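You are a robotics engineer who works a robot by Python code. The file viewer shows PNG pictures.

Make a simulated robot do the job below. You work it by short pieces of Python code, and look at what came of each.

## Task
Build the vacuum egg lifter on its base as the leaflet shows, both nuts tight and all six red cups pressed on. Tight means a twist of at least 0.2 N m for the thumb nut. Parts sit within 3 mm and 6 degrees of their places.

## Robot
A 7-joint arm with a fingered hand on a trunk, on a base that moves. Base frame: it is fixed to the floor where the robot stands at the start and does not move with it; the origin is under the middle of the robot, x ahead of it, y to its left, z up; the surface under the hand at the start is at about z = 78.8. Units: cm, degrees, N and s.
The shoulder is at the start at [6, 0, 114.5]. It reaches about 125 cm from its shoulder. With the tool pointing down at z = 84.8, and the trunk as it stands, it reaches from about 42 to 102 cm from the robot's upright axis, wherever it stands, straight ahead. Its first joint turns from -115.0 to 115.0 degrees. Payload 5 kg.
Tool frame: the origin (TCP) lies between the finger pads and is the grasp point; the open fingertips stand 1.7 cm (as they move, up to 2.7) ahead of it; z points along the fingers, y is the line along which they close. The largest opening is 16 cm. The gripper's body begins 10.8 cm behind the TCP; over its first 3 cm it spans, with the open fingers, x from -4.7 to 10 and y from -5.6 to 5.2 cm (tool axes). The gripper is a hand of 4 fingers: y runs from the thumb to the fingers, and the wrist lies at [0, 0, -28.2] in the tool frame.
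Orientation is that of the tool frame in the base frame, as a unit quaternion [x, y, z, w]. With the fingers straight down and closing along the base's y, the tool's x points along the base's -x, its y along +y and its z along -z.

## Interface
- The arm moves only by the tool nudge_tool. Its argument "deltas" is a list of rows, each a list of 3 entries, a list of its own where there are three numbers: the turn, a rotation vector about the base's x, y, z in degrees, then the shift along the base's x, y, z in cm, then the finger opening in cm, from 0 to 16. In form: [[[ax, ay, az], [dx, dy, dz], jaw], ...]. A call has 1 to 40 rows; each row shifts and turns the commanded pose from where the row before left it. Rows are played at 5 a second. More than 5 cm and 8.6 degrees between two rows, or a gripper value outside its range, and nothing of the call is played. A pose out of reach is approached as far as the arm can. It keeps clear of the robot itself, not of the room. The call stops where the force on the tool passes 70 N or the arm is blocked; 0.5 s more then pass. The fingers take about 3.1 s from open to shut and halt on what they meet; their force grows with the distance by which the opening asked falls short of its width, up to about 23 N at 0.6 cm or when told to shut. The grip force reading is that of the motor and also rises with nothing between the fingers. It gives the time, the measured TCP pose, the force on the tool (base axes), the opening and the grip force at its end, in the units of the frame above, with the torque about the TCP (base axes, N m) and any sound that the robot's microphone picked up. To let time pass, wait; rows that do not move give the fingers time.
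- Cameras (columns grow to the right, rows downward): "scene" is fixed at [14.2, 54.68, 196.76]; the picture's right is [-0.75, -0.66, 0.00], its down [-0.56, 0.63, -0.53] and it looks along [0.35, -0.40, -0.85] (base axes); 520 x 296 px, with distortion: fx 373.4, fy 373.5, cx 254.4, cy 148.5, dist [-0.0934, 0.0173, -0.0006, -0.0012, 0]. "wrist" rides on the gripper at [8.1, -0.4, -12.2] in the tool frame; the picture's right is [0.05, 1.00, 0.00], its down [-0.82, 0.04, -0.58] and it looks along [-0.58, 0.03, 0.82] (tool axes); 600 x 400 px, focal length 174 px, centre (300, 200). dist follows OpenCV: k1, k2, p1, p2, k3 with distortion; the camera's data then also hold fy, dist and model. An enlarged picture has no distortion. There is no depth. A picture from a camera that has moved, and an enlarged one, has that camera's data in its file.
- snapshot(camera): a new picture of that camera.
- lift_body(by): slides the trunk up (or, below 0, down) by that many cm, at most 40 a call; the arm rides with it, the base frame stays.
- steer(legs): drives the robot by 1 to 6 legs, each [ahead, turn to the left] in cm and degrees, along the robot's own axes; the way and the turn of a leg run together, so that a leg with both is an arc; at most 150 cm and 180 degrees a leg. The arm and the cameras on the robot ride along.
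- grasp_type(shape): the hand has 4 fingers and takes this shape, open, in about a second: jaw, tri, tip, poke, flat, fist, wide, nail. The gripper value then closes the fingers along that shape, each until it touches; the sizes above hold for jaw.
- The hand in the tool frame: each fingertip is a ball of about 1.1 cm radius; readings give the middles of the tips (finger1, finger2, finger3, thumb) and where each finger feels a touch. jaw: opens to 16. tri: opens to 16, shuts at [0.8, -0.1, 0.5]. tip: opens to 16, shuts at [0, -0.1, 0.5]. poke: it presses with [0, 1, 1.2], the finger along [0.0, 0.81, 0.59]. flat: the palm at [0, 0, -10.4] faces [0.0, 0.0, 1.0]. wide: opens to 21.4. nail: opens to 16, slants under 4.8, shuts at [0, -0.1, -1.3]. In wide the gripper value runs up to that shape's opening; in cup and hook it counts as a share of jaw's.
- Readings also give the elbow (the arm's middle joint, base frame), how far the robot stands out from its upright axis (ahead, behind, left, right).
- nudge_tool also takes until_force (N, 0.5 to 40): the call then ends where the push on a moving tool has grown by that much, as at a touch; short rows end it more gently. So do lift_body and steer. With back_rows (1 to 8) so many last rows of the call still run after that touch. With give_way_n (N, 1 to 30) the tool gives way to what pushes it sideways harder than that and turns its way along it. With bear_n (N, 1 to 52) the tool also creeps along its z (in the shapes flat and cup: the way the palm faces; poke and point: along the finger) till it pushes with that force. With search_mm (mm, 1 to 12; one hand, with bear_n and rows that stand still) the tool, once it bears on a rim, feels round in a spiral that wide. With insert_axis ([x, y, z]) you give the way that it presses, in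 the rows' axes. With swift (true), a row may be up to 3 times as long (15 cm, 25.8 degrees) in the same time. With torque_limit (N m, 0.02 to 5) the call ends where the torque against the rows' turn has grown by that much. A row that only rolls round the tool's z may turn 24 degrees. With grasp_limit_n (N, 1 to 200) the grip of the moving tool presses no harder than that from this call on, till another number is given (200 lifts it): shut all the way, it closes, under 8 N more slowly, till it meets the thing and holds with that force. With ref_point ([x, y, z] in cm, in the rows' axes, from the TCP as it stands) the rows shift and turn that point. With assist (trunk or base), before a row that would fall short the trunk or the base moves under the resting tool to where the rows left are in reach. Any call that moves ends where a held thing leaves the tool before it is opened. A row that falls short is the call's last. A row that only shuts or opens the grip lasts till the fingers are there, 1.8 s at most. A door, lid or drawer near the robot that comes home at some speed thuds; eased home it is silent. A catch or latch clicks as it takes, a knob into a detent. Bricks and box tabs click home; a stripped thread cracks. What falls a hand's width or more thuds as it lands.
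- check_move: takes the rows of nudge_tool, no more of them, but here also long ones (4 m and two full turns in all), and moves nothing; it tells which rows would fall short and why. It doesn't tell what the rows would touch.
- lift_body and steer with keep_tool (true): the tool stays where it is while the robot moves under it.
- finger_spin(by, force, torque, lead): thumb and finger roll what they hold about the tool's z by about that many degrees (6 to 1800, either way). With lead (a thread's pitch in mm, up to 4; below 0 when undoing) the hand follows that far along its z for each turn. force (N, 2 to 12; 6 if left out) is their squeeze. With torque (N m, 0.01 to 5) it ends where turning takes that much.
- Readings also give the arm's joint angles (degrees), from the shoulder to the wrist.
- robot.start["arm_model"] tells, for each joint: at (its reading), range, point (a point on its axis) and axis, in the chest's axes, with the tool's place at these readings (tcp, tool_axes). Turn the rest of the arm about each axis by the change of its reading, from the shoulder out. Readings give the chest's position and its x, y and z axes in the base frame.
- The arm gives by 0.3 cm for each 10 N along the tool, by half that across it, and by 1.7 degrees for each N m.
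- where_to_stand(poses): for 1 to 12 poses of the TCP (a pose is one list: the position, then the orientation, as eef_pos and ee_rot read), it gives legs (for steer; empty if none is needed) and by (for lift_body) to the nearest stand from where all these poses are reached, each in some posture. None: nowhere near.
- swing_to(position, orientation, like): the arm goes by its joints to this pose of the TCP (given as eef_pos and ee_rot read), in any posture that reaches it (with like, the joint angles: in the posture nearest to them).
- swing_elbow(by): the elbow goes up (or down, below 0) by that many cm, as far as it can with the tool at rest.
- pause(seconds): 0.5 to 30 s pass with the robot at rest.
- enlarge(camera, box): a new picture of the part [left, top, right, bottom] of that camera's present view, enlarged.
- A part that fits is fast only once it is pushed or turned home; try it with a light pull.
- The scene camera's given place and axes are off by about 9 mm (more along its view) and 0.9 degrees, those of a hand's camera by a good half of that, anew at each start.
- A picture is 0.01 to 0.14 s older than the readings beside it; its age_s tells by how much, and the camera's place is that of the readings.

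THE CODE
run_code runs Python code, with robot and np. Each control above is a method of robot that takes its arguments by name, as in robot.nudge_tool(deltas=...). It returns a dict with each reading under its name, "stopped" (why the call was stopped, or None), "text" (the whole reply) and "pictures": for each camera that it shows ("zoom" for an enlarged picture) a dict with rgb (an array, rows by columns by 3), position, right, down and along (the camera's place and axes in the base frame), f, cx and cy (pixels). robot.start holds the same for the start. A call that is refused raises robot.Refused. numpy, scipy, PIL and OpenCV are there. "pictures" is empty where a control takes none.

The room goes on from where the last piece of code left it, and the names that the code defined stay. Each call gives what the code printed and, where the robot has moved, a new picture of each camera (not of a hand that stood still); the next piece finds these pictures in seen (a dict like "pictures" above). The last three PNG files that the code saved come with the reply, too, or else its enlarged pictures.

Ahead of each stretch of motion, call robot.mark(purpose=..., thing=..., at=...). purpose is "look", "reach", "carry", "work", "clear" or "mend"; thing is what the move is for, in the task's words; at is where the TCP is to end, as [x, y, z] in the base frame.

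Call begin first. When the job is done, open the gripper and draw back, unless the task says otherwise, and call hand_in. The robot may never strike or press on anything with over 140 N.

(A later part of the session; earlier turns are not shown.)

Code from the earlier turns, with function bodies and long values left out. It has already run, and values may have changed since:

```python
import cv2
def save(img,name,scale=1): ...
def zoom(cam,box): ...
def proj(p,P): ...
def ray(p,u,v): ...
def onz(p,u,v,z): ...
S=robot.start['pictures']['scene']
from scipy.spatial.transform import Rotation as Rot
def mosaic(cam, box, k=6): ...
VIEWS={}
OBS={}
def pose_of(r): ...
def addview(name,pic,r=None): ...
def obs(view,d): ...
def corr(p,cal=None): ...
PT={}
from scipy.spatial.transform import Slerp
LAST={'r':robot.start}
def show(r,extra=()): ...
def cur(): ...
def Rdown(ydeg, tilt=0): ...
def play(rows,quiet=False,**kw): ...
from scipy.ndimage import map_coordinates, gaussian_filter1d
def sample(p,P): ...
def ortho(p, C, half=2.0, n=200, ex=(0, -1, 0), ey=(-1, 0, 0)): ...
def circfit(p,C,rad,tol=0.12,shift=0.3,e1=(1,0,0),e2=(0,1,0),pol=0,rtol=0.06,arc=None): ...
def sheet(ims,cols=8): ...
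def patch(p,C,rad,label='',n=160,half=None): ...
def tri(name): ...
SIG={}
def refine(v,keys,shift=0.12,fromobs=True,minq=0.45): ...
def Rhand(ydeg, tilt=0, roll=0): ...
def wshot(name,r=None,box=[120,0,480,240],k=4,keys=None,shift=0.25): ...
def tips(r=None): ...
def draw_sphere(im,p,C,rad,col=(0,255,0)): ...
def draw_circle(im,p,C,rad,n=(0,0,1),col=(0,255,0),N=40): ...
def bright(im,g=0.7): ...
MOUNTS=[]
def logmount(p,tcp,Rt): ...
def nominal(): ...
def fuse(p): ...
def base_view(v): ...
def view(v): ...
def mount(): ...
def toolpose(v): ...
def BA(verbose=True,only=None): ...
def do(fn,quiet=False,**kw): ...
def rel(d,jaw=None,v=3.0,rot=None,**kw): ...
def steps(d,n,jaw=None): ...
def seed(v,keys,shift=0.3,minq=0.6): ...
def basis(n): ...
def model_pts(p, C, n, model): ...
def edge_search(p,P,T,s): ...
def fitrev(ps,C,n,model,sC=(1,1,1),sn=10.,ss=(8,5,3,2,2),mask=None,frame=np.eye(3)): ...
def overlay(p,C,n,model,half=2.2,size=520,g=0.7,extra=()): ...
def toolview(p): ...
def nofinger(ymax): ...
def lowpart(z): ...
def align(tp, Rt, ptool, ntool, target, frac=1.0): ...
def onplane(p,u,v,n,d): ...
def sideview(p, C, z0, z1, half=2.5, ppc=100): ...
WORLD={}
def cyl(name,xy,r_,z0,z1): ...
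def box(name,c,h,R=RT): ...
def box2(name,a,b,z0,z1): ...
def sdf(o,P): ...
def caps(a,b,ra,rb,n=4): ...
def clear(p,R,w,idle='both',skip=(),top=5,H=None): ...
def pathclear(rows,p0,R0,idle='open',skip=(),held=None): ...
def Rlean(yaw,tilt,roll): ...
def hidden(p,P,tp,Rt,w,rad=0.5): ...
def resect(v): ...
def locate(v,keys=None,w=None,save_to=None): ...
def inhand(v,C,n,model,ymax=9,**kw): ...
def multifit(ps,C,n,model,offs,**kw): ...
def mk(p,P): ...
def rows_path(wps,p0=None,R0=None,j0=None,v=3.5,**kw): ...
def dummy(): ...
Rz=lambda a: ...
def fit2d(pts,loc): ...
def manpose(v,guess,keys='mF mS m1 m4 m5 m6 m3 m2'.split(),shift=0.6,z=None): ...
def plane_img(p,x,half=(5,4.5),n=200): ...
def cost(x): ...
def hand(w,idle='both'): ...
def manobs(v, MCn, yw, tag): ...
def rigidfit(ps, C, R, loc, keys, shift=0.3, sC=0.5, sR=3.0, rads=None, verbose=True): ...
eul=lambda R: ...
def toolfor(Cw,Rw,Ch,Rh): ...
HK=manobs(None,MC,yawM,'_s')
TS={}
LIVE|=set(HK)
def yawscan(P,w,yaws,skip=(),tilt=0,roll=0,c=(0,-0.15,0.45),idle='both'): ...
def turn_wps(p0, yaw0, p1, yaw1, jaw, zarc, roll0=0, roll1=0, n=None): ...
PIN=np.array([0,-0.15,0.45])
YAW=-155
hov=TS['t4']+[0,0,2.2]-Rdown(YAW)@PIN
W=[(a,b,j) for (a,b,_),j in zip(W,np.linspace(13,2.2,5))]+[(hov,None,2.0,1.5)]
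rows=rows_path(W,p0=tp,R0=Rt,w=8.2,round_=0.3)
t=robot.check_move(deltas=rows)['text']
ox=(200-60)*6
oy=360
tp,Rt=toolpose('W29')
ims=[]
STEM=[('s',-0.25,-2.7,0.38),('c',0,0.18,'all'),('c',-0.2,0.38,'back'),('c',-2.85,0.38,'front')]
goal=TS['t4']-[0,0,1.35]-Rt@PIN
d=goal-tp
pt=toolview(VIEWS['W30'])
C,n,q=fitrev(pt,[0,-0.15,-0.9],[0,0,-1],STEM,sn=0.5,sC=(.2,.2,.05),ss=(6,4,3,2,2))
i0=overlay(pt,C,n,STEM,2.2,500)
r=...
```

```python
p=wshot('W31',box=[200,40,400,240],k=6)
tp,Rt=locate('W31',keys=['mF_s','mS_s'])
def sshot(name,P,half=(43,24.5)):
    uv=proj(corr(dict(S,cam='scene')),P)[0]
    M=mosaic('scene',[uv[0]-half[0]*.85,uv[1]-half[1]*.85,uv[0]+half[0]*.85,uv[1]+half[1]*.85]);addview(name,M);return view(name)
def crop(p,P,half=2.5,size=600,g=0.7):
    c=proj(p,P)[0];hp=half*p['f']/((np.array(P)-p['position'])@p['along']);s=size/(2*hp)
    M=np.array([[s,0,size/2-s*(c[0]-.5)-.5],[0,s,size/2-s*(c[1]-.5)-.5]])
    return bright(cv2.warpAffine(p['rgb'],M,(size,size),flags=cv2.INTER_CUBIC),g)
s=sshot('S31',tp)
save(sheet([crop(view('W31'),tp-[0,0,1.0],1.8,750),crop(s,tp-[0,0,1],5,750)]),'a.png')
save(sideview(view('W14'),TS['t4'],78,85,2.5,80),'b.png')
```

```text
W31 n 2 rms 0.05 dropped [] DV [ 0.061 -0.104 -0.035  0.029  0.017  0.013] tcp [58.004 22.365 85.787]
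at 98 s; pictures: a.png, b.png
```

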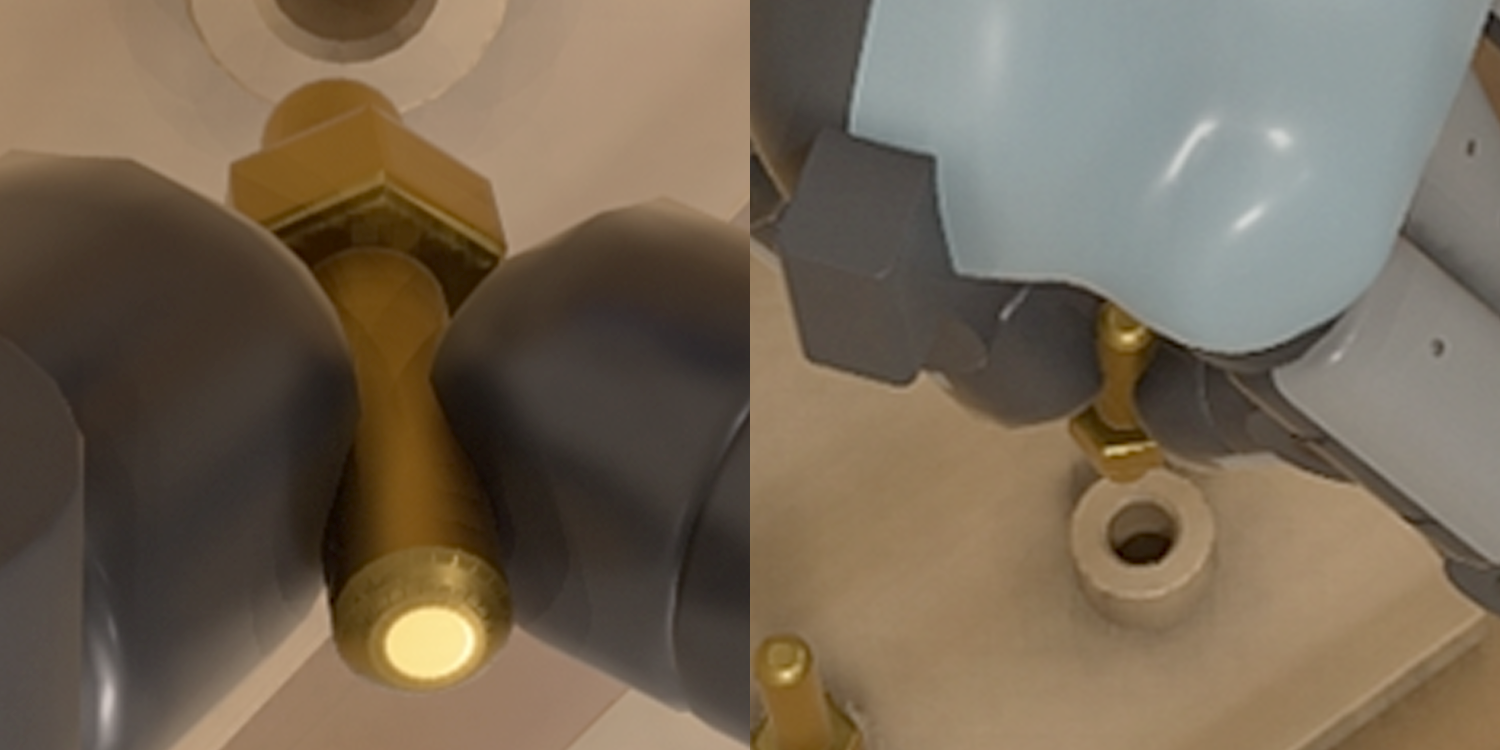

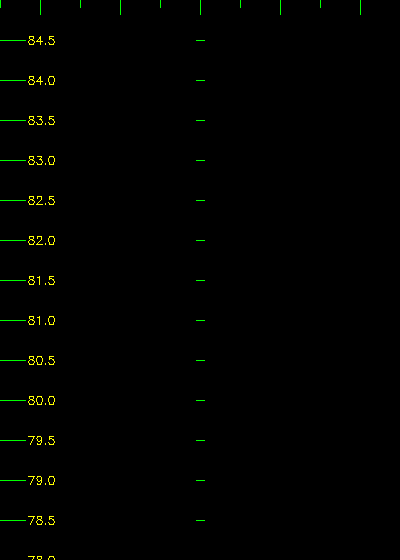

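```python
def hscan(p,C,n,r_,mode,hs,mask=None):
    p=dict(p,f32=[p['rgb'][...,c].astype(np.float32) for c in range(3)]);out=[]
    for h in hs:
        P,T=model_pts(p,np.array(C,float),n,[('c',h,r_,mode)])
        V=p['position']-P;D=np.cross(T,n);k=np.abs((D*V).sum(1))/np.linalg.norm(V-np.outer(V@n,n),axis=1)>0.6;P=P[k];T=T[k]
        uv=proj(p,P);t=proj(p,P+0.01*T)-uv;t/=np.linalg.norm(t,axis=1)[:,None];N=np.stack([-t[:,1],t[:,0]],1)
        f=lambda G:np.stack([map_coordinates(p['f32'][c],[G[:,1]-.5,G[:,0]-.5],order=1) for c in range(3)],-1)
        out.append(np.median(np.linalg.norm(np.sqrt(f(uv+N)+4)-np.sqrt(f(uv-N)+4),axis=1)))
    out=np.array(out);pk=[i for i in range(1,len(hs)-1) if out[i]>=out[i-1] and out[i]>out[i+1]]
    return [(round(float(hs[i]),3),round(float(out[i]),2)) for i in sorted(pk,key=lambda i:-out[i])[:4]]
up=np.array([0,0,1.])
for k in ('t4','t1','t2'):
    C,n,q=fitrev(view('W29'),TS[k],up,[('s',-0.25,-2.4,0.38),('c',0,0.18,'all')],sn=0.05,sC=(.2,.2,.002),ss=(3,2,2))
    print(k,C,'junction',hscan(view('W29'),C,n,0.38,'front',np.arange(-3.1,-2.3,0.01)),'top back',hscan(view('W29'),C,n,0.38,'back',np.arange(-.4,0.1,0.01)),'top front',hscan(view('W29'),C,n,0.38,'front',np.arange(-.4,0.1,0.01)))
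```

```text
t4 [58.066 22.519 83.689] junction [(-2.79, 1.95), (-2.7, 1.29), (-3.02, 1.12), (-2.88, 0.71)] top back [(-0.14, 3.69), (-0.39, 2.4), (-0.31, 2.05), (-0.36, 1.88)] top front [(-0.16, 1.43), (-0.26, 0.55), (0.04, 0.39), (0.0, 0.37)]
t1 [64.428 21.372 83.715] junction [(-2.75, 1.73), (-2.58, 1.05), (-2.42, 0.76), (-2.68, 0.73)] top back [(-0.14, 2.94), (-0.28, 0.37), (-0.36, 0.17), (0.02, 0.07)] top front [(-0.2, 1.73), (-0.04, 1.53), (-0.13, 0.63), (-0.28, 0.37)]
t2 [65.43  26.833 83.721] junction [(-2.84, 0.79), (-2.94, 0.55), (-2.9, 0.54), (-2.56, 0.5)] top back [(-0.25, 2.76), (0.03, 0.69), (-0.05, 0.68), (-0.01, 0.63)] top front [(-0.18, 1.84), (0.03, 1.24), (-0.27, 1.04), (-0.29, 1.02)]
at 98 s; pictures: none, as the robot has not moved
```

```python
def uncrop(p,P,half,size,u,v):
    c=proj(p,P)[0];hp=half*p['f']/((np.array(P)-p['position'])@p['along']);s=size/(2*hp)
    return (np.array([u,v])-size/2)/s+c
STEMH=[('s',-0.2,-0.7,0.38),('c',0,0.18,'all'),('c',-0.16,0.38,'all'),('c',-2.7,0.38,'front')]
w31=view('W31');pt=toolview(VIEWS['W31'])
uv=uncrop(w31,tp-[0,0,1.0],1.8,750,430,642);Ct=onz(pt,*uv,-1.14)
uv=uncrop(w31,tp-[0,0,1.0],1.8,750,375,250);J=onz(pt,*uv,1.56)-[0.38,0,0];print(Ct,J)
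n0=(Ct-J)/np.linalg.norm(Ct-J)
C,n,q=fitrev(pt,Ct,n0,STEMH,sn=3,sC=(.2,.2,.05),ss=(3,2,2));print(C,n,q)
print('peg',hscan(pt,C,n,0.38,'front',np.arange(-5.2,-3.8,0.01)))
i0=overlay(pt,C,n,STEMH+[('c',-4.5,0.38,'front')],1.8,750)
Cw=tp+Rt@C;nw=Rt@n;print(Cw,nw)
i1=overlay(view('S31'),Cw,nw,STEMH+[('c',-4.5,0.38,'front'),('c',-3.5,0.7,'front')],2.5,750)
save(sheet([i0,i1]),'a.png')
```

```text
[ 0.003  0.208 -1.14 ] [-0.02  -0.011  1.56 ]
[ 0.117  0.185 -1.295] [ 0.009  0.083 -0.997] 0.8356164383561644
peg [(-4.47, 4.13), (-4.03, 1.3), (-4.98, 1.0), (-4.72, 0.91)]
[57.88  22.188 87.082] [-0.076 -0.037  0.996]
at 98 s; pictures: a.png
```

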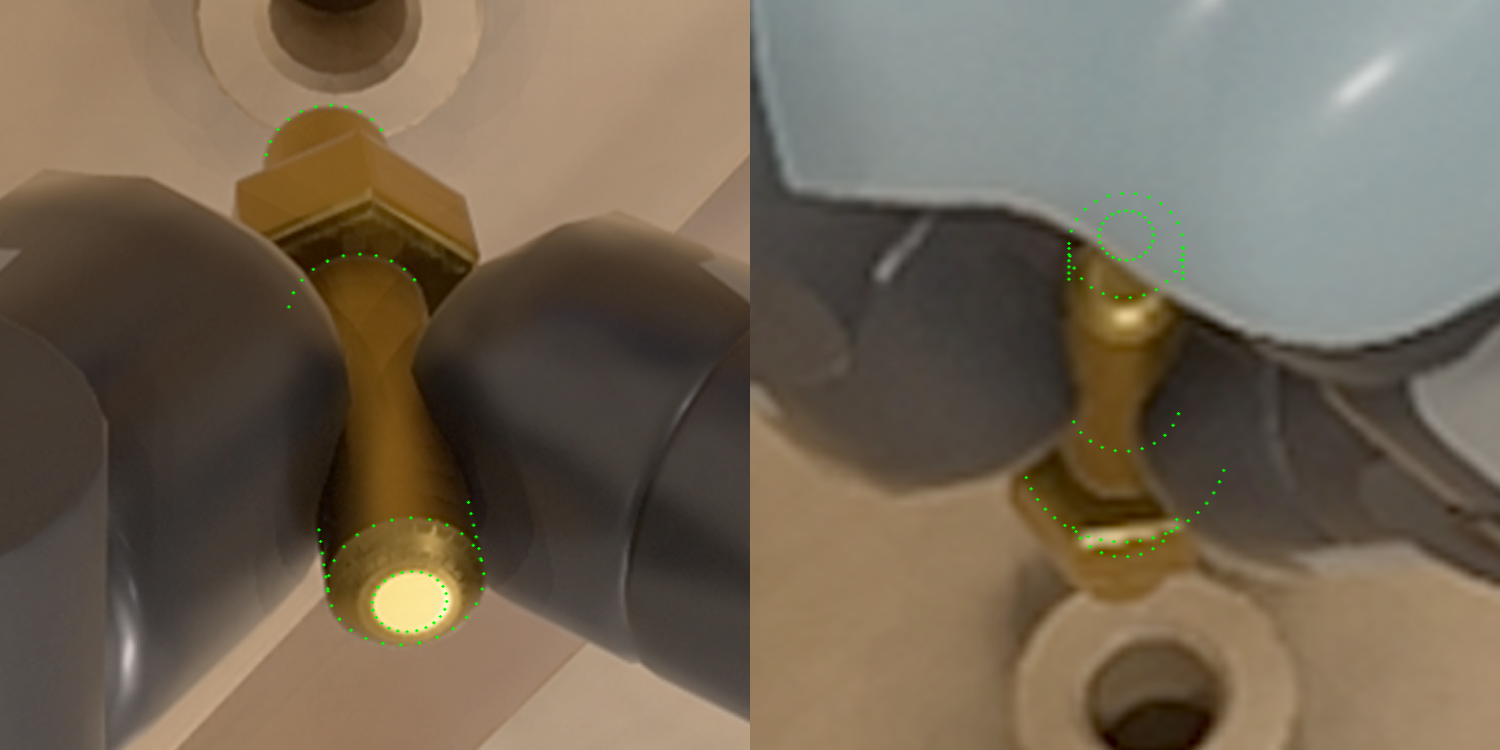

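```python
for v in ('W31','S31'):
    p=view(v)
    print(v,'socket',circfit(p,[58.075,22.525,80.2],0.98,shift=0.3,rtol=0.05),circfit(p,[58.075,22.525,80.2],0.53,shift=0.3,rtol=0.04))
for v in ('W31','S31','W29'):
    p=view(v)
    for k in ('mF_s','mS_s'): print(v,k,circfit(p,PT[k],0.42,shift=0.3,pol=1)[0]-PT[k],OBS[k].get(v))
print(VIEWS['W31']['position'],base_view('W31')['position'],VIEWS['W31']['tcp'],nominal()[0],len(MOUNTS))
save(sheet([overlay(view(v),[58.075,22.525,80.2],up,[('c',0,1.0,'all'),('c',0,0.53,'all')],1.5) for v in ('W31','S31')]),'a.png')
```

```text
W31 socket (array([58.066, 22.481, 80.2  ]), np.float64(0.9460005319105016), np.float64(0.7555555555555555)) (array([58.04 , 22.486, 80.2  ]), np.float64(0.5331259999698527), np.float64(0.6222222222222222))
S31 socket (array([57.942, 22.607, 80.2  ]), np.float64(0.9804277084974188), np.float64(0.9777777777777777)) (array([57.924, 22.614, 80.2  ]), np.float64(0.4885542448155388), np.float64(0.9444444444444444))
W31 mF_s [-0.  0.  0.] [783.387 309.955]
W31 mS_s [0. 0. 0.] [552.987  80.382]
S31 mF_s [0.292 0.229 0.   ] None
S31 mS_s [-0.3 -0.3  0. ] None
W29 mF_s [-0.     0.001  0.   ] [1614.855  523.473]
W29 mS_s [ 0. -0.  0.] [1390.314  298.309]
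[61.78 15.26 98.13] [61.751 15.404 98.106] [57.95 22.61 85.79] [  8.084  -0.409 -12.234] 3
at 98 s; pictures: a.png
```

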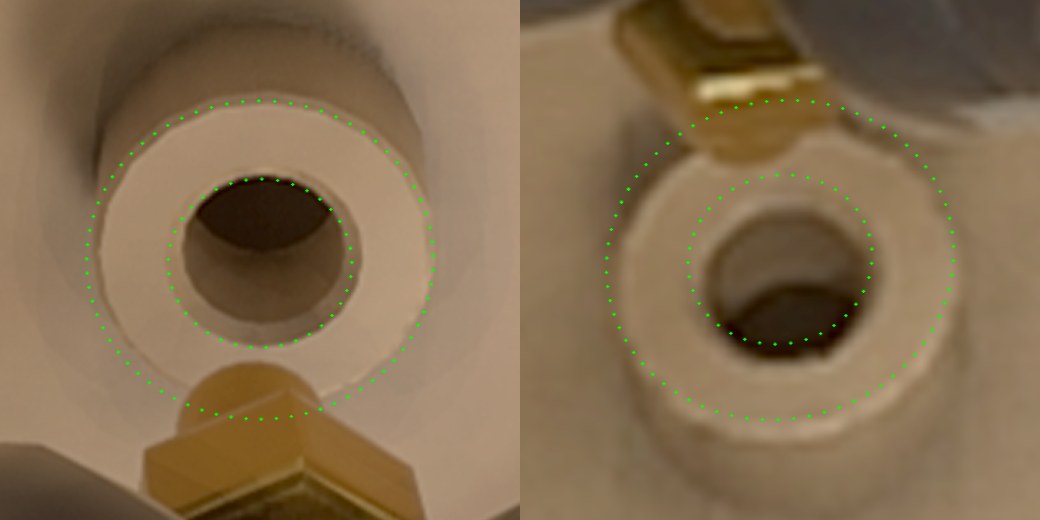

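```python
MOUNTS.clear()
for v,p in VIEWS.items():
    if p['cam']=='wrist': logmount(p,p['tcp'],p['Rt'])
print(len(MOUNTS),nominal()[0],np.std([m[0] for m in MOUNTS],0))
BA(only=['mF_s','m1_s','m3_s'])
tp,Rt=toolpose('W31');print(tp)
w31=view('W31');s31=view('S31')
C0=tp+Rt@np.array([-0.05,0.21,-1.05]);n0=Rt@n
STEMH=[('s',-0.2,-0.7,0.38),('c',0,0.18,'all'),('c',-0.16,0.38,'all'),('c',-2.7,0.38,'front'),('c',-4.5,0.38,'front')]
offs=[Rt@np.array([a,0,b]) for a,b in ((0,0),(-.05,.07),(.05,-.07),(-.1,.15))]
C,nw,q=multifit([w31,s31],C0,n0,STEMH,offs,sn=3,sC=(.3,.3,.3),ss=(3,2,2));print(C,nw,q,'tool',(C-tp)@Rt,nw@Rt)
for p in (w31,s31): print(hscan(p,C,nw,0.38,'front',np.arange(-5.2,-3.8,0.01)),hscan(p,C,nw,0.38,'front',np.arange(-3.1,-2.3,0.01)))
save(sheet([overlay(w31,C,nw,STEMH,1.8,750),overlay(s31,C,nw,STEMH,2.2,750)]),'a.png')
```

```text
31 [  8.073  -0.401 -12.28 ] [0.121 0.126 0.072]
{'scene': array([-0.177, -0.553,  1.392,  0.499,  0.225, -0.051]), 'wrist': array([-0.21 , -0.199, -0.488,  0.432,  0.077,  0.28 ])} mount [  8.505  -0.633 -12.563] sd [0.023 0.023 0.047]
{'bolt': 79.345, 'boss': 80.559, 'cup': 82.59, 'g': 82.026, 'man': 79.858, 'plate': 80.664, 'stem': 83.538, 'stud': 88.722, 'tray': 78.844, 'seated': 85.532}
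{'W26': array([-0.005, -0.01 , -0.001,  0.03 ,  0.001, -0.007]), 'W28': array([-0.013, -0.078, -0.018, -0.06 , -0.009, -0.009]), 'W29': array([-0.034,  0.018, -0.047, -0.034, -0.035, -0.011]), 'W31': array([ 0.037, -0.071, -0.024,  0.033,  0.014,  0.01 ])}
m1_s [62.503  6.766 85.531] W28:0.1 S28:0.2
m3_s [60.75  -3.084 85.533] W28:0.2
mF_s [60.138 14.611 85.531] W28:0.2 S28:0.2 W29:0.1 W31:0.1
large: [('studR', 'W16', 3.8), ('mA', 'W16', 1.5)]
[58.007 22.398 85.774]
[57.776 22.385 86.789] [-0.084 -0.031  0.996] 0.5297619047619048 tool [-0.079  0.214 -1.016] [-0.001  0.089 -0.996]
[(-4.5, 4.41), (-4.07, 1.25), (-5.03, 0.77), (-4.11, 0.63)] [(-2.74, 1.69), (-2.72, 1.68), (-3.07, 1.61), (-2.65, 0.9)]
[(-4.61, 3.63), (-4.58, 3.61), (-3.84, 2.25), (-3.89, 1.31)] [(-2.79, 3.87), (-2.56, 1.12), (-2.6, 0.89), (-2.49, 0.86)]
at 98 s; pictures: a.png
```

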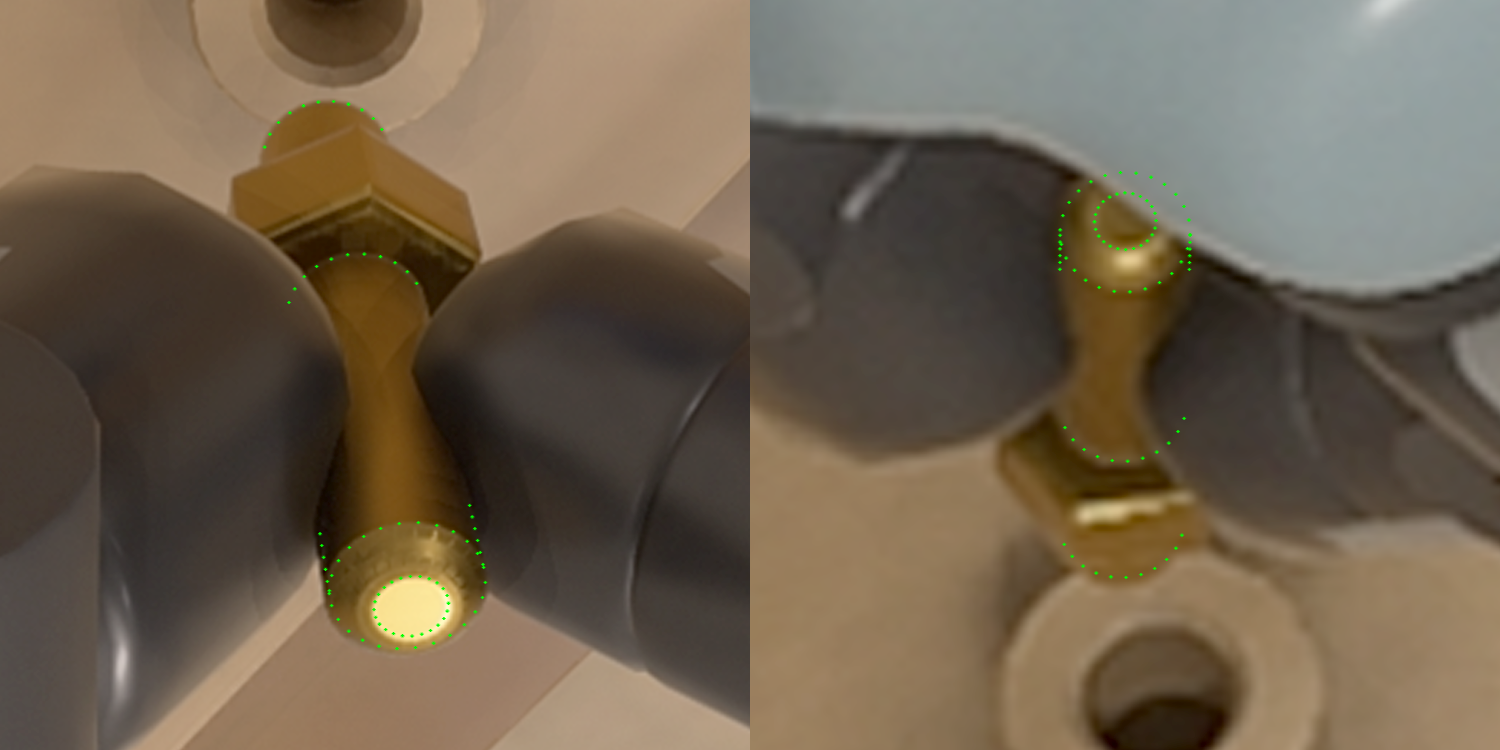

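```python
_addview=addview
STEMH=[('s',-0.2,-0.7,0.385),('c',0,0.18,'all'),('c',-0.16,0.385,'all'),('c',-2.75,0.385,'front'),('c',-4.55,0.385,'front')]
LPEG=4.55
C,nw,q=fitrev([w31,s31],C,nw,STEMH,sn=3,sC=(.3,.3,.3),ss=(2,2));HOLD=((C-tp)@Rt,nw@Rt);print(HOLD,q)
def heldspheres(H,L,r_):
    return [list(H[0]-H[1]*s)+[r_] for s in np.linspace(r_,L-r_,5)]
def carry_rows(tp,Rt,ph,Rh,zarc,jaw,v=3.5,up=None,vend=1.6):
    sl=Slerp([0,1],Rot.from_matrix([Rt,Rh]));d=ph-tp;L=np.linalg.norm(d[:2]);f=min(0.3,2.5/max(L,1e-3))
    a=tp+d*f*0.6;a[2]=zarc-0.3;b=ph-d*f*0.6;b[2]=zarc-0.3;m=(tp+ph)/2;m[2]=zarc+0.8
    W=[(a,sl(0.15).as_matrix(),jaw),(m,sl(0.6).as_matrix(),jaw),(b,Rh,jaw),(ph+[0,0,1.0],Rh,jaw),(ph,Rh,jaw,vend)]
    return rows_path(W,p0=tp,R0=Rt,v=v,round_=0.25)
hole='m3_s';YAW=-160
ph,Rh=align(None,Rdown(YAW),HOLD[0]-LPEG*HOLD[1],HOLD[1],PT[hole]+[0,0,0.45]);print(ph)
for k in ('t4',): WORLD.pop(k)
rows=carry_rows(tp,Rt,ph,Rh,93.6,0)
print(len(rows),pathclear(rows,tp,Rt,'both',held=(0.6,heldspheres(HOLD,LPEG,0.45))));t=robot.check_move(deltas=rows)['text'];print(t)
print(clear(ph-[0,0,1.5],Rh,1.8))
```

```text
(array([-0.074,  0.209, -1.033]), array([ 0.006,  0.087, -0.996])) 0.6130952380952381
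[60.889 -3.118 89.487]
12 [(0.46, ('held', 'man'), 11), (1.76, ('fingertip', 'studR'), 11), (1.98, ('thumbtip', 'man'), 11), (2.05, ('finger', 'studR'), 11), (2.35, ('held', 'studL'), 5), (2.44, ('fingertip', 'man'), 11)]
every row is in reach
fingertips at the last pose, as now bent (base frame): [[52.9, -9.1, 89.8], [59.6, -3.5, 88.9], [50.8, -3.5, 89.8], [62.0, -2.6, 88.9]]
[(0.74, 'thumbtip', 'man'), (0.91, 'fingertip', 'studR'), (0.95, 'finger', 'studR'), (0.99, 'fingertip', 'man'), (1.29, 'fingertip', 'bossB')]
at 98 s; pictures: scene, wrist
```

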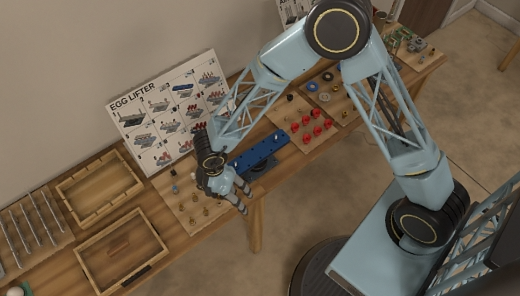

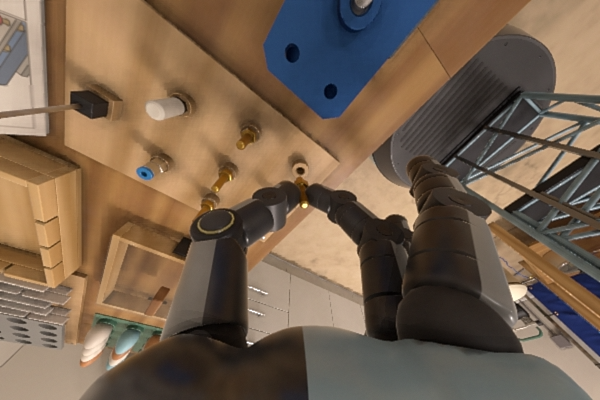

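```python
r=play(rows)
p=wshot('W32',box=[200,60,400,300],k=6)
tp,Rt=locate('W32',keys=[k for k in HK if k!=hole])
s=sshot('S32',tp)
C,nw,q=fitrev([view('W32'),s],tp+Rt@HOLD[0],Rt@HOLD[1],STEMH,sn=2,sC=(.1,.1,.1),ss=(3,2,2));print('tool',(C-tp)@Rt,nw@Rt,q)
print('peg-hole',C-LPEG*nw-PT[hole],'axis',nw, 'by hold',tp+Rt@(HOLD[0]-LPEG*HOLD[1])-PT[hole])
ex=[(PT[hole],up,[('c',0,0.41,'all')])]
save(sheet([overlay(view('W32'),C,nw,STEMH,2.0,750,extra=ex),overlay(s,C,nw,STEMH,2.5,750,extra=ex)]),'a.png')
save(bright(p['rgb']),'b.png',0.6)
```

```text
t: 100.4 | eef_pos: [60.74, -3.17, 89.54] | ee_rot: [0.818, -0.573, -0.026, 0.037] | wrist_force: [-0.7, 0.0, -0.1] | torque: [0.02, -0.01, 0.02] | width: 0.48 | gripper_force: 15.4 | fingertips: [[2.97, 9.51, 0.55], [0.02, 1.19, 0.59], [-3.01, 9.44, 0.53], [-0.01, -1.26, 0.32]] | touch: [-, [-0.02, 0.4, 0.58], -, [0.03, -0.15, 0.32]] | joint angles: [30.8, 37.2, 35.5, 117.5, 145.0, -41.6, 8.3]
W32 n 2 rms 0.19 dropped [] DV [-0.075 -0.033  0.006  0.026 -0.041 -0.001] tcp [60.87  -3.212 89.521]
tool [-0.074  0.194 -1.042] [-0.     0.088 -0.996] 0.5705882352941176
peg-hole [-0.006 -0.097  0.493] axis [0.002 0.001 1.   ] by hold [-0.035 -0.08   0.485]
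at 100 s; pictures: scene, wrist, a.png, b.png
```

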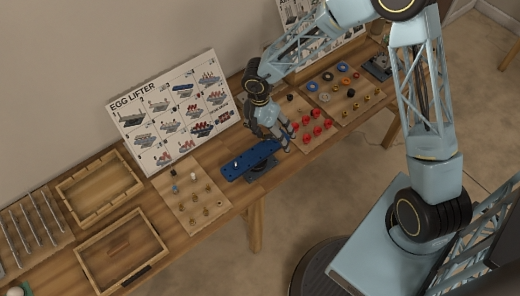

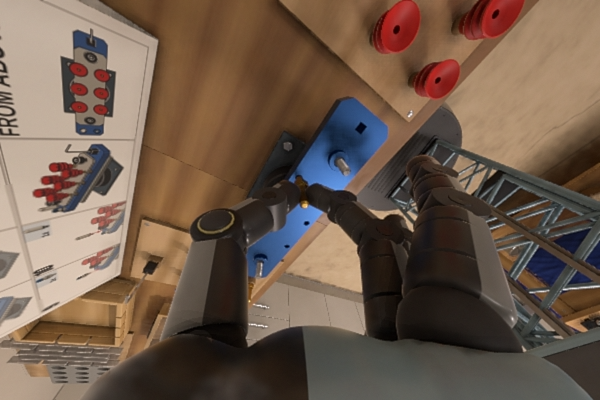

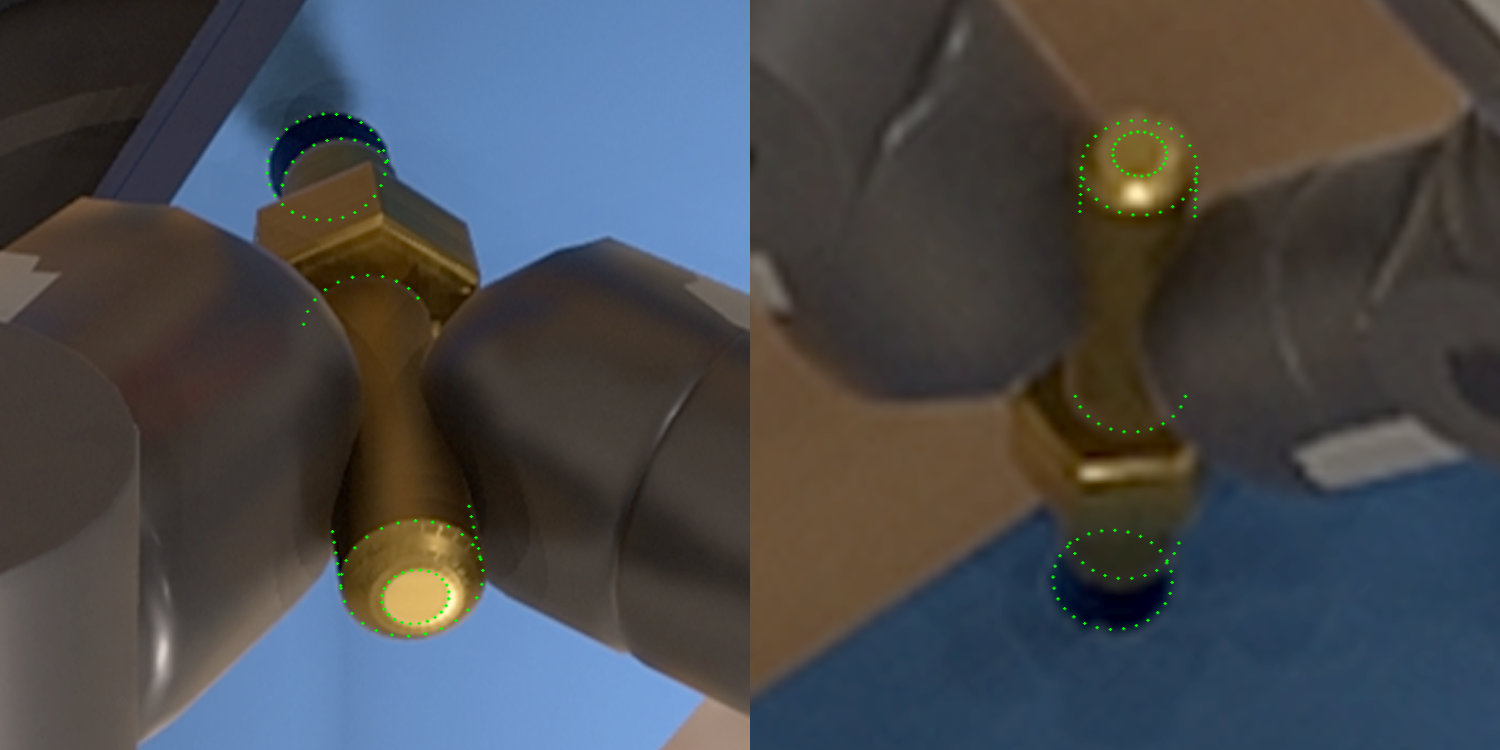

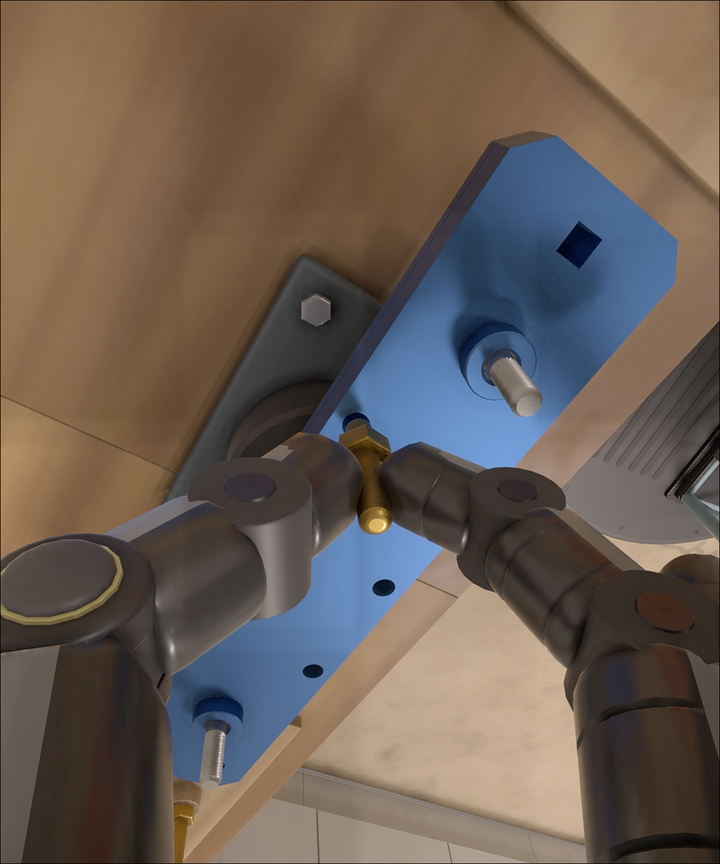

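```python
r=play([[[0,0,0],[0.015,0.065,-0.15],0]]+steps([0,0,-1.8],9),until_force=3.0)
p=wshot('W33',box=[200,120,400,300],k=6)
tp,Rt=locate('W33',keys=[k for k in HK if k!=hole])
s=sshot('S33',tp)
STEMI=STEMH[:-1]
C,nw,q=fitrev([view('W33'),s],tp+Rt@HOLD[0],Rt@HOLD[1],STEMI,sn=2,sC=(.1,.1,.1),ss=(3,2,2));print('tool',(C-tp)@Rt,nw@Rt,q)
print('top-hole',C-PT[hole],'axis',nw)
save(sheet([overlay(view('W33'),C,nw,STEMI,2.0,750,extra=ex),overlay(s,C,nw,STEMI,2.5,750,extra=ex)]),'a.png')
```

```text
t: 102.9 | eef_pos: [60.84, -2.94, 87.96] | ee_rot: [0.818, -0.573, -0.025, 0.037] | wrist_force: [0.5, -1.1, 0.6] | torque: [-0.02, 0.0, 0.01] | width: 0.52 | gripper_force: 15.4 | fingertips: [[2.97, 9.51, 0.55], [0.03, 1.22, 0.54], [-3.01, 9.44, 0.53], [-0.01, -1.26, 0.32]] | touch: [-, [0.0, 0.56, 0.48], -, [-0.02, -0.29, 0.4]] | joint angles: [29.9, 38.5, 34.4, 117.6, 143.6, -40.2, 9.6] | stopped in row 10: the force on the tool changed by as much as was asked; the commanded pose now lies on the row's line, as far along as the tool got
W33 n 2 rms 0.09 dropped [] DV [ 0.026 -0.042  0.006  0.03   0.021 -0.008] tcp [60.85  -3.084 87.998]
tool [-0.065  0.212 -1.1  ] [-0.007  0.09  -0.996] 0.6326530612244898
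top-hole [-0.03   0.025  3.579] axis [-0.004  0.009  1.   ]
at 103 s; pictures: scene, wrist, a.png
```

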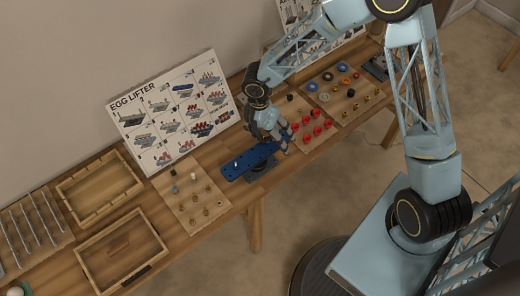

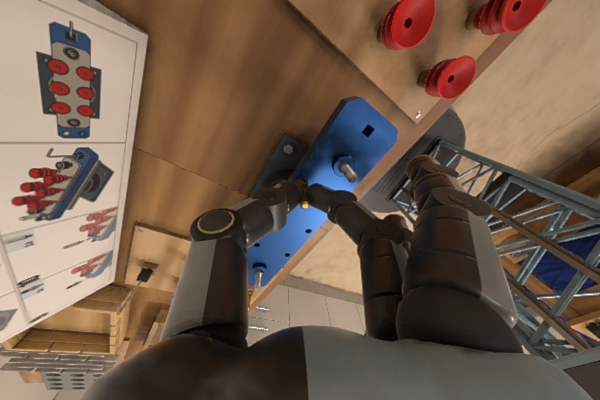

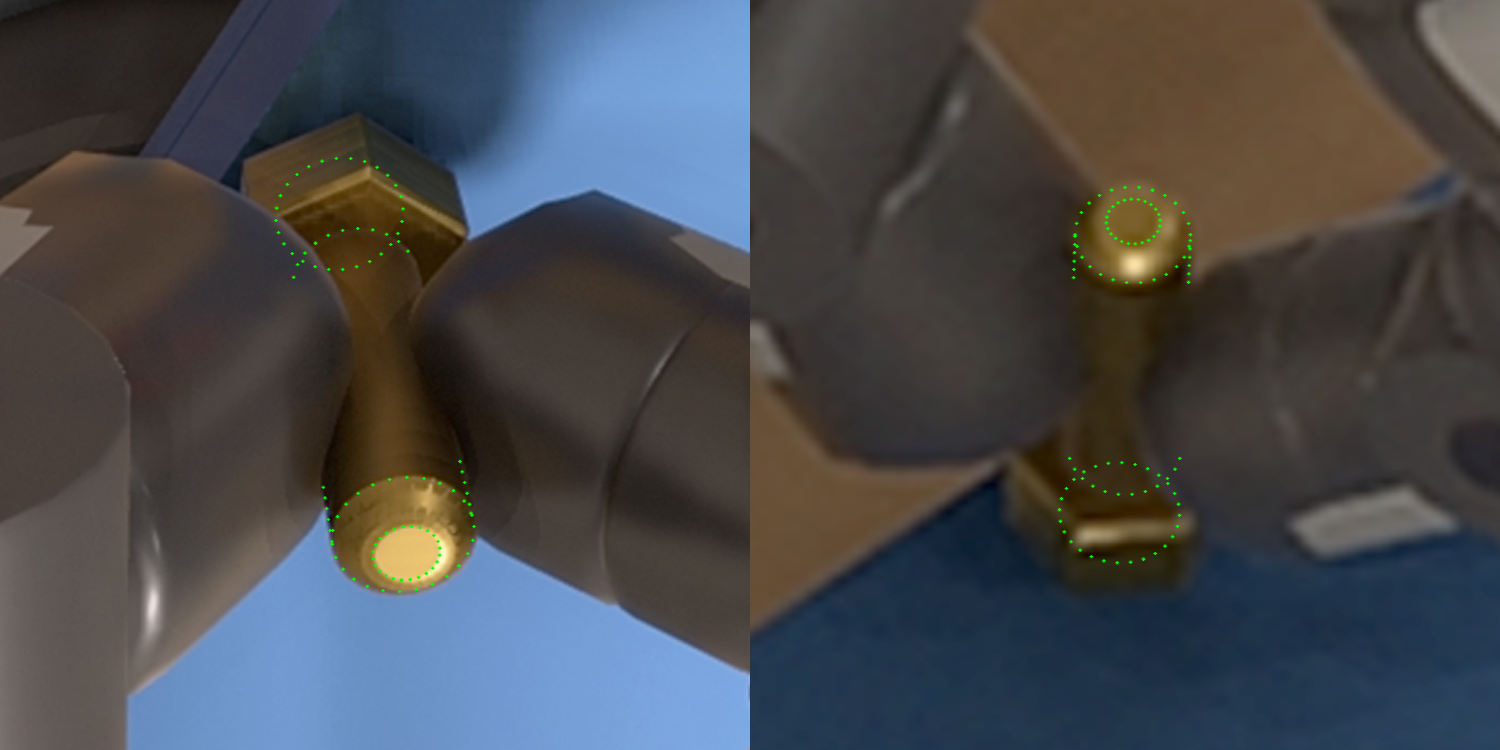

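```python
r=play(steps([0,0,-0.3],2)+steps([0,0,0],2))
p=wshot('W34',box=[200,120,400,300],k=6)
tp,Rt=locate('W34',keys=[k for k in HK if k!=hole])
s=sshot('S34',tp)
C,nw,q=fitrev([view('W34'),s],tp+Rt@HOLD[0],Rt@HOLD[1],STEMI,sn=2,sC=(.1,.1,.2),ss=(3,2,2));print('tool',(C-tp)@Rt,nw@Rt,q)
print('top-hole',C-PT[hole],'axis',nw);dummy()
```

```text
t: 103.7 | eef_pos: [60.8, -3.01, 87.9] | ee_rot: [0.818, -0.573, -0.025, 0.037] | wrist_force: [-0.3, -0.2, 5.6] | mean force: [0.36, -0.41, 5.19] | torque: [-0.01, 0.03, -0.03] | width: 0.52 | gripper_force: 14.9 | fingertips: [[2.97, 9.51, 0.55], [0.03, 1.22, 0.54], [-3.01, 9.44, 0.53], [-0.01, -1.26, 0.32]] | touch: [-, [-0.02, 0.52, 0.52], -, [0.02, -0.33, 0.43]] | joint angles: [29.8, 38.6, 34.4, 117.5, 143.6, -40.2, 9.6]
W34 n 2 rms 0.06 dropped [] DV [ 0.023 -0.024  0.008  0.023  0.021 -0.006] tcp [60.892 -3.1   87.919]
tool [-0.068  0.204 -1.122] [ 0.001  0.083 -0.997] 0.5578231292517006
top-hole [0.02  0.015 3.521] axis [0.006 0.004 1.   ]
at 104 s; pictures: scene, wrist, a.png
```

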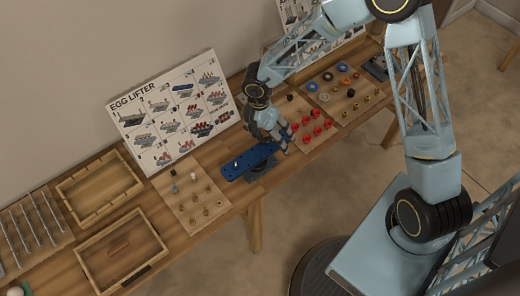

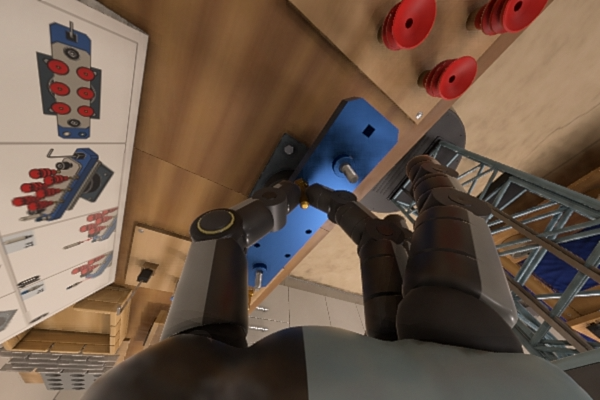

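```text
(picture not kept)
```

```python
CNT={'n':40}
def wname():
    CNT['n']+=1;return f"W{CNT['n']}"
PINR=np.array([0,0.07,0.45])
def leave_to(tp,Rt,hov,Rn,zarc,jaw,rise,v=3.8):
    sl=Slerp([0,1],Rot.from_matrix([Rt,Rn]));d=hov-tp;L=np.linalg.norm(d[:2]);f=min(0.3,2.5/max(L,1e-3))
    a=tp+[0,0,rise];m=tp+d*0.35;m[2]=max(zarc,a[2]+0.5);b=hov-d*f;b[2]=max(hov[2]+2.5,zarc-1.0)
    return rows_path([(a,Rt,None,2.2),(m,sl(0.4).as_matrix(),jaw),(b,sl(0.95).as_matrix(),jaw),(hov+[0,0,0.8],Rn,jaw),(hov,Rn,jaw,1.6)],p0=tp,R0=Rt,v=v,round_=0.2)
def safe_play(rows,tp,Rt,idle='open',held=None,skip=(),minc=0.1,**kw):
    pc=pathclear(rows,tp,Rt,idle,held=held,skip=skip);t=robot.check_move(deltas=rows[:40])['text']
    print(len(rows),pc[:3],t.split('\n')[0])
    if not t.startswith('every') or (pc and pc[0][0]<minc): raise RuntimeError('path not clear')
    return play(rows,quiet=True,**kw)
def brief(r): print({k:r.get(k) for k in ('t','eef_pos','wrist_force','mean force','width','gripper_force','touch','sound','stopped') if r.get(k) is not None})
STEMU=[('s',-0.25,-2.6,0.385),('c',0,0.18,'all'),('c',-0.16,0.385,'all'),('c',-2.75,0.385,'front')]
def pick_stem(k,yaw,tp,Rt,name):
    Rn=Rhand(yaw,0,5);hov=TS[k]+[0,0,2.1]-Rn@PINR
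    robot.mark(purpose='reach',thing=name,at=(hov-[0,0,3.5]).round(1).tolist())
    r=safe_play(leave_to(tp,Rt,hov,Rn,92.3,2.0,3.2),tp,Rt,skip=['man']);brief(r)
    v=wname();p=wshot(v,box=[250,135,350,201],k=6);tp,Rt=toolpose(v)
    offs=[Rt@np.array([a,b,0]) for a in (-.15,0,.15) for b in (-.15,0,.15)]
    C,n,q=multifit(p,TS[k],up,STEMU,offs,sn=0.3,sC=(.3,.3,.02),ss=(4,3,2));ims=[overlay(p,C,n,STEMU,2.0,380)]
    print('stem',C,'map',TS[k],q)
    if q<0.55 or np.linalg.norm(C-TS[k])>0.4: save(ims[0],'a.png');raise RuntimeError('stem not where expected')
    d=C-[0,0,1.4]-Rt@PINR-tp
    r=play([[[0,0,0],[d[0],d[1],-0.6],2.0]]+steps([0,0,d[2]+0.6],5),quiet=True,until_force=4);brief(r)
    v=wname();p=wshot(v,box=[250,150,350,216],k=6);pt=toolview(VIEWS[v]);n0=up@Rt
    C2,n2,q=fitrev(pt,PINR+1.4*n0,n0,STEMU,sn=0.5,sC=(.2,.2,.03),ss=(6,4,3,2,2));print('in tool',C2,n2,q);ims.append(overlay(pt,C2,n2,STEMU,2.0,380))
    if r['stopped'] or q<0.55 or abs(C2[0])>0.17 or abs(C2[1]-0.2)>0.25: save(sheet(ims),'a.png');raise RuntimeError('check before closing')
    r=play([[[0,0,0],[0,0,0],0.0]],quiet=True,grasp_limit_n=15);brief(r)
    if not(0.3<r['width']<0.9): save(sheet(ims),'a.png');raise RuntimeError('grip')
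    WORLD.pop(k)
    return (np.array([-0.03,0.21,C2[2]]),np.array([0,0.088,-0.996])),tp+d,Rt,ims
def hover_fit(H,hole,model,L,rad=0.41,keys=None):
    v=wname();p=wshot(v,box=[200,90,400,300],k=6)
    tp,Rt=locate(v,keys=keys if keys is not None else [k for k in HK if k in LIVE and k!=hole])
    s=sshot('S'+v[1:],tp)
    offs=[Rt@np.array(o) for o in ((0,0,0),(.08,0,0),(-.08,0,0),(0,.08,0),(0,-.08,0),(0,0,.1),(0,0,-.1))]
    C,nw,q=multifit([view(v),s],tp+Rt@H[0],Rt@H[1],model,offs,sn=3,sC=(.15,.15,.15),ss=(4,3,2,2))
    off=C-L*nw-PT[hole];print('tool',(C-tp)@Rt,nw@Rt,round(q,2),'peg-hole',off,'axis',nw)
    ex=[(PT[hole],up,[('c',0,rad,'all')])]
    return tp,Rt,C,nw,q,off,[overlay(view(v),C,nw,model,2.0,380,extra=ex),overlay(s,C,nw,model,2.5,380,extra=ex)]
def carry_stem(H,tp,Rt,hole,yaw,name):
    ph,Rh=align(None,Rdown(yaw),H[0]-LPEG*H[1],H[1],PT[hole]+[0,0,0.5])
    robot.mark(purpose='carry',thing=name+' to the manifold',at=(ph-[0,0,1.55]).round(1).tolist())
    rows=steps([0,0,1.5],2,0)+carry_rows(tp+[0,0,1.5],Rt,ph,Rh,93.8,0)
    r=safe_play(rows,tp,Rt,'both',held=(0.6,heldspheres(H,LPEG,0.45)),skip=[k+'s' for k in TS]+['ltray']);brief(r)
    return hover_fit(H,hole,STEMH,LPEG)
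def insert(tp,Rt,C,nw,L,hole,depth,force=5.0,jaw=0):
    H=((C-L*nw-tp)@Rt,nw@Rt);p2,R2=align(tp,Rt,H[0],H[1],PT[hole]+[0,0,0.3],1.0 if nw[2]<np.cos(np.radians(1.0)) else 0.0)
    row=[np.degrees(Rot.from_matrix(R2@Rt.T).as_rotvec()).tolist(),(p2-tp).tolist(),jaw]
    r=play([row]+steps([0,0,-(depth+0.3+0.5)],int((depth+0.8)/0.2),jaw),quiet=True,until_force=force);brief(r)
    return p2-[0,0,0.3+depth],R2,r
robot.mark(purpose='clear',thing='brass stem 1',at=[60.9,-3.1,91.2])
r=play([[[0,0,0],[0,0,0.1],1.9]],quiet=True)
cyl('st_'+hole,PT[hole],.39,85.5,89.05);cyl('hx_'+hole,PT[hole],.78,85.5,86.25);LIVE.discard(hole)
H,tp,Rt,ims=pick_stem('t5',-155,tp,Rt,'brass stem 2')
hole='m2_s'
tp,Rt,C,nw,q,off,i2=carry_stem(H,tp,Rt,hole,-155,'brass stem 2')
save(sheet(ims+i2,4),'a.png')
```

```text
13 [(0.17, ('fingertip', 'st_m3_s'), 0), (0.52, ('thumbtip', 'st_m3_s'), 0), (0.83, ('thumbtip', 'hx_m3_s'), 0)] every row is in reach
{'t': 107.9, 'eef_pos': [59.13, 28.14, 86.05], 'wrist_force': [-1.0, 0.5, -0.2], 'width': 2.11, 'gripper_force': 0.0}
stem [59.048 27.96  83.725] map [59.022 27.946 83.68 ] 0.872
{'t': 109.7, 'eef_pos': [59.04, 28.07, 82.69], 'wrist_force': [-0.4, -0.1, -0.2], 'width': 2.11, 'gripper_force': 0.1}
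in tool [ 0.078  0.072 -1.044] [ 0.006  0.082 -0.997] 0.88
{'t': 111.4, 'eef_pos': [59.05, 28.1, 82.67], 'wrist_force': [0.4, -0.3, -1.0], 'mean force': [-0.06, -0.16, 0.23], 'width': 0.55, 'gripper_force': 15.2, 'touch': [None, [-0.03, 0.36, 0.48], None, [0.0, -0.52, 0.39]]}
15 [(0.51, ('held', 'man'), 14), (1.35, ('held', 'table'), 0), (1.96, ('held', 'studL'), 9)] every row is in reach
{'t': 114.8, 'eef_pos': [61.71, 1.96, 89.57], 'wrist_force': [0.9, -0.8, 0.0], 'width': 0.55, 'gripper_force': 14.6, 'touch': [None, [0.01, 0.42, 0.52], None, [-0.02, -0.39, 0.4]]}
W43 n 2 rms 0.24 dropped [] DV [-0.042 -0.043  0.032  0.021 -0.022 -0.033] tcp [61.752  1.894 89.592]
tool [-0.038  0.143 -0.919] [-0.008  0.088 -0.996] 0.59 peg-hole [0.069 0.02  0.438] axis [-0.004  0.009  1.   ]
at 115 s; pictures: scene, wrist, a.png
```

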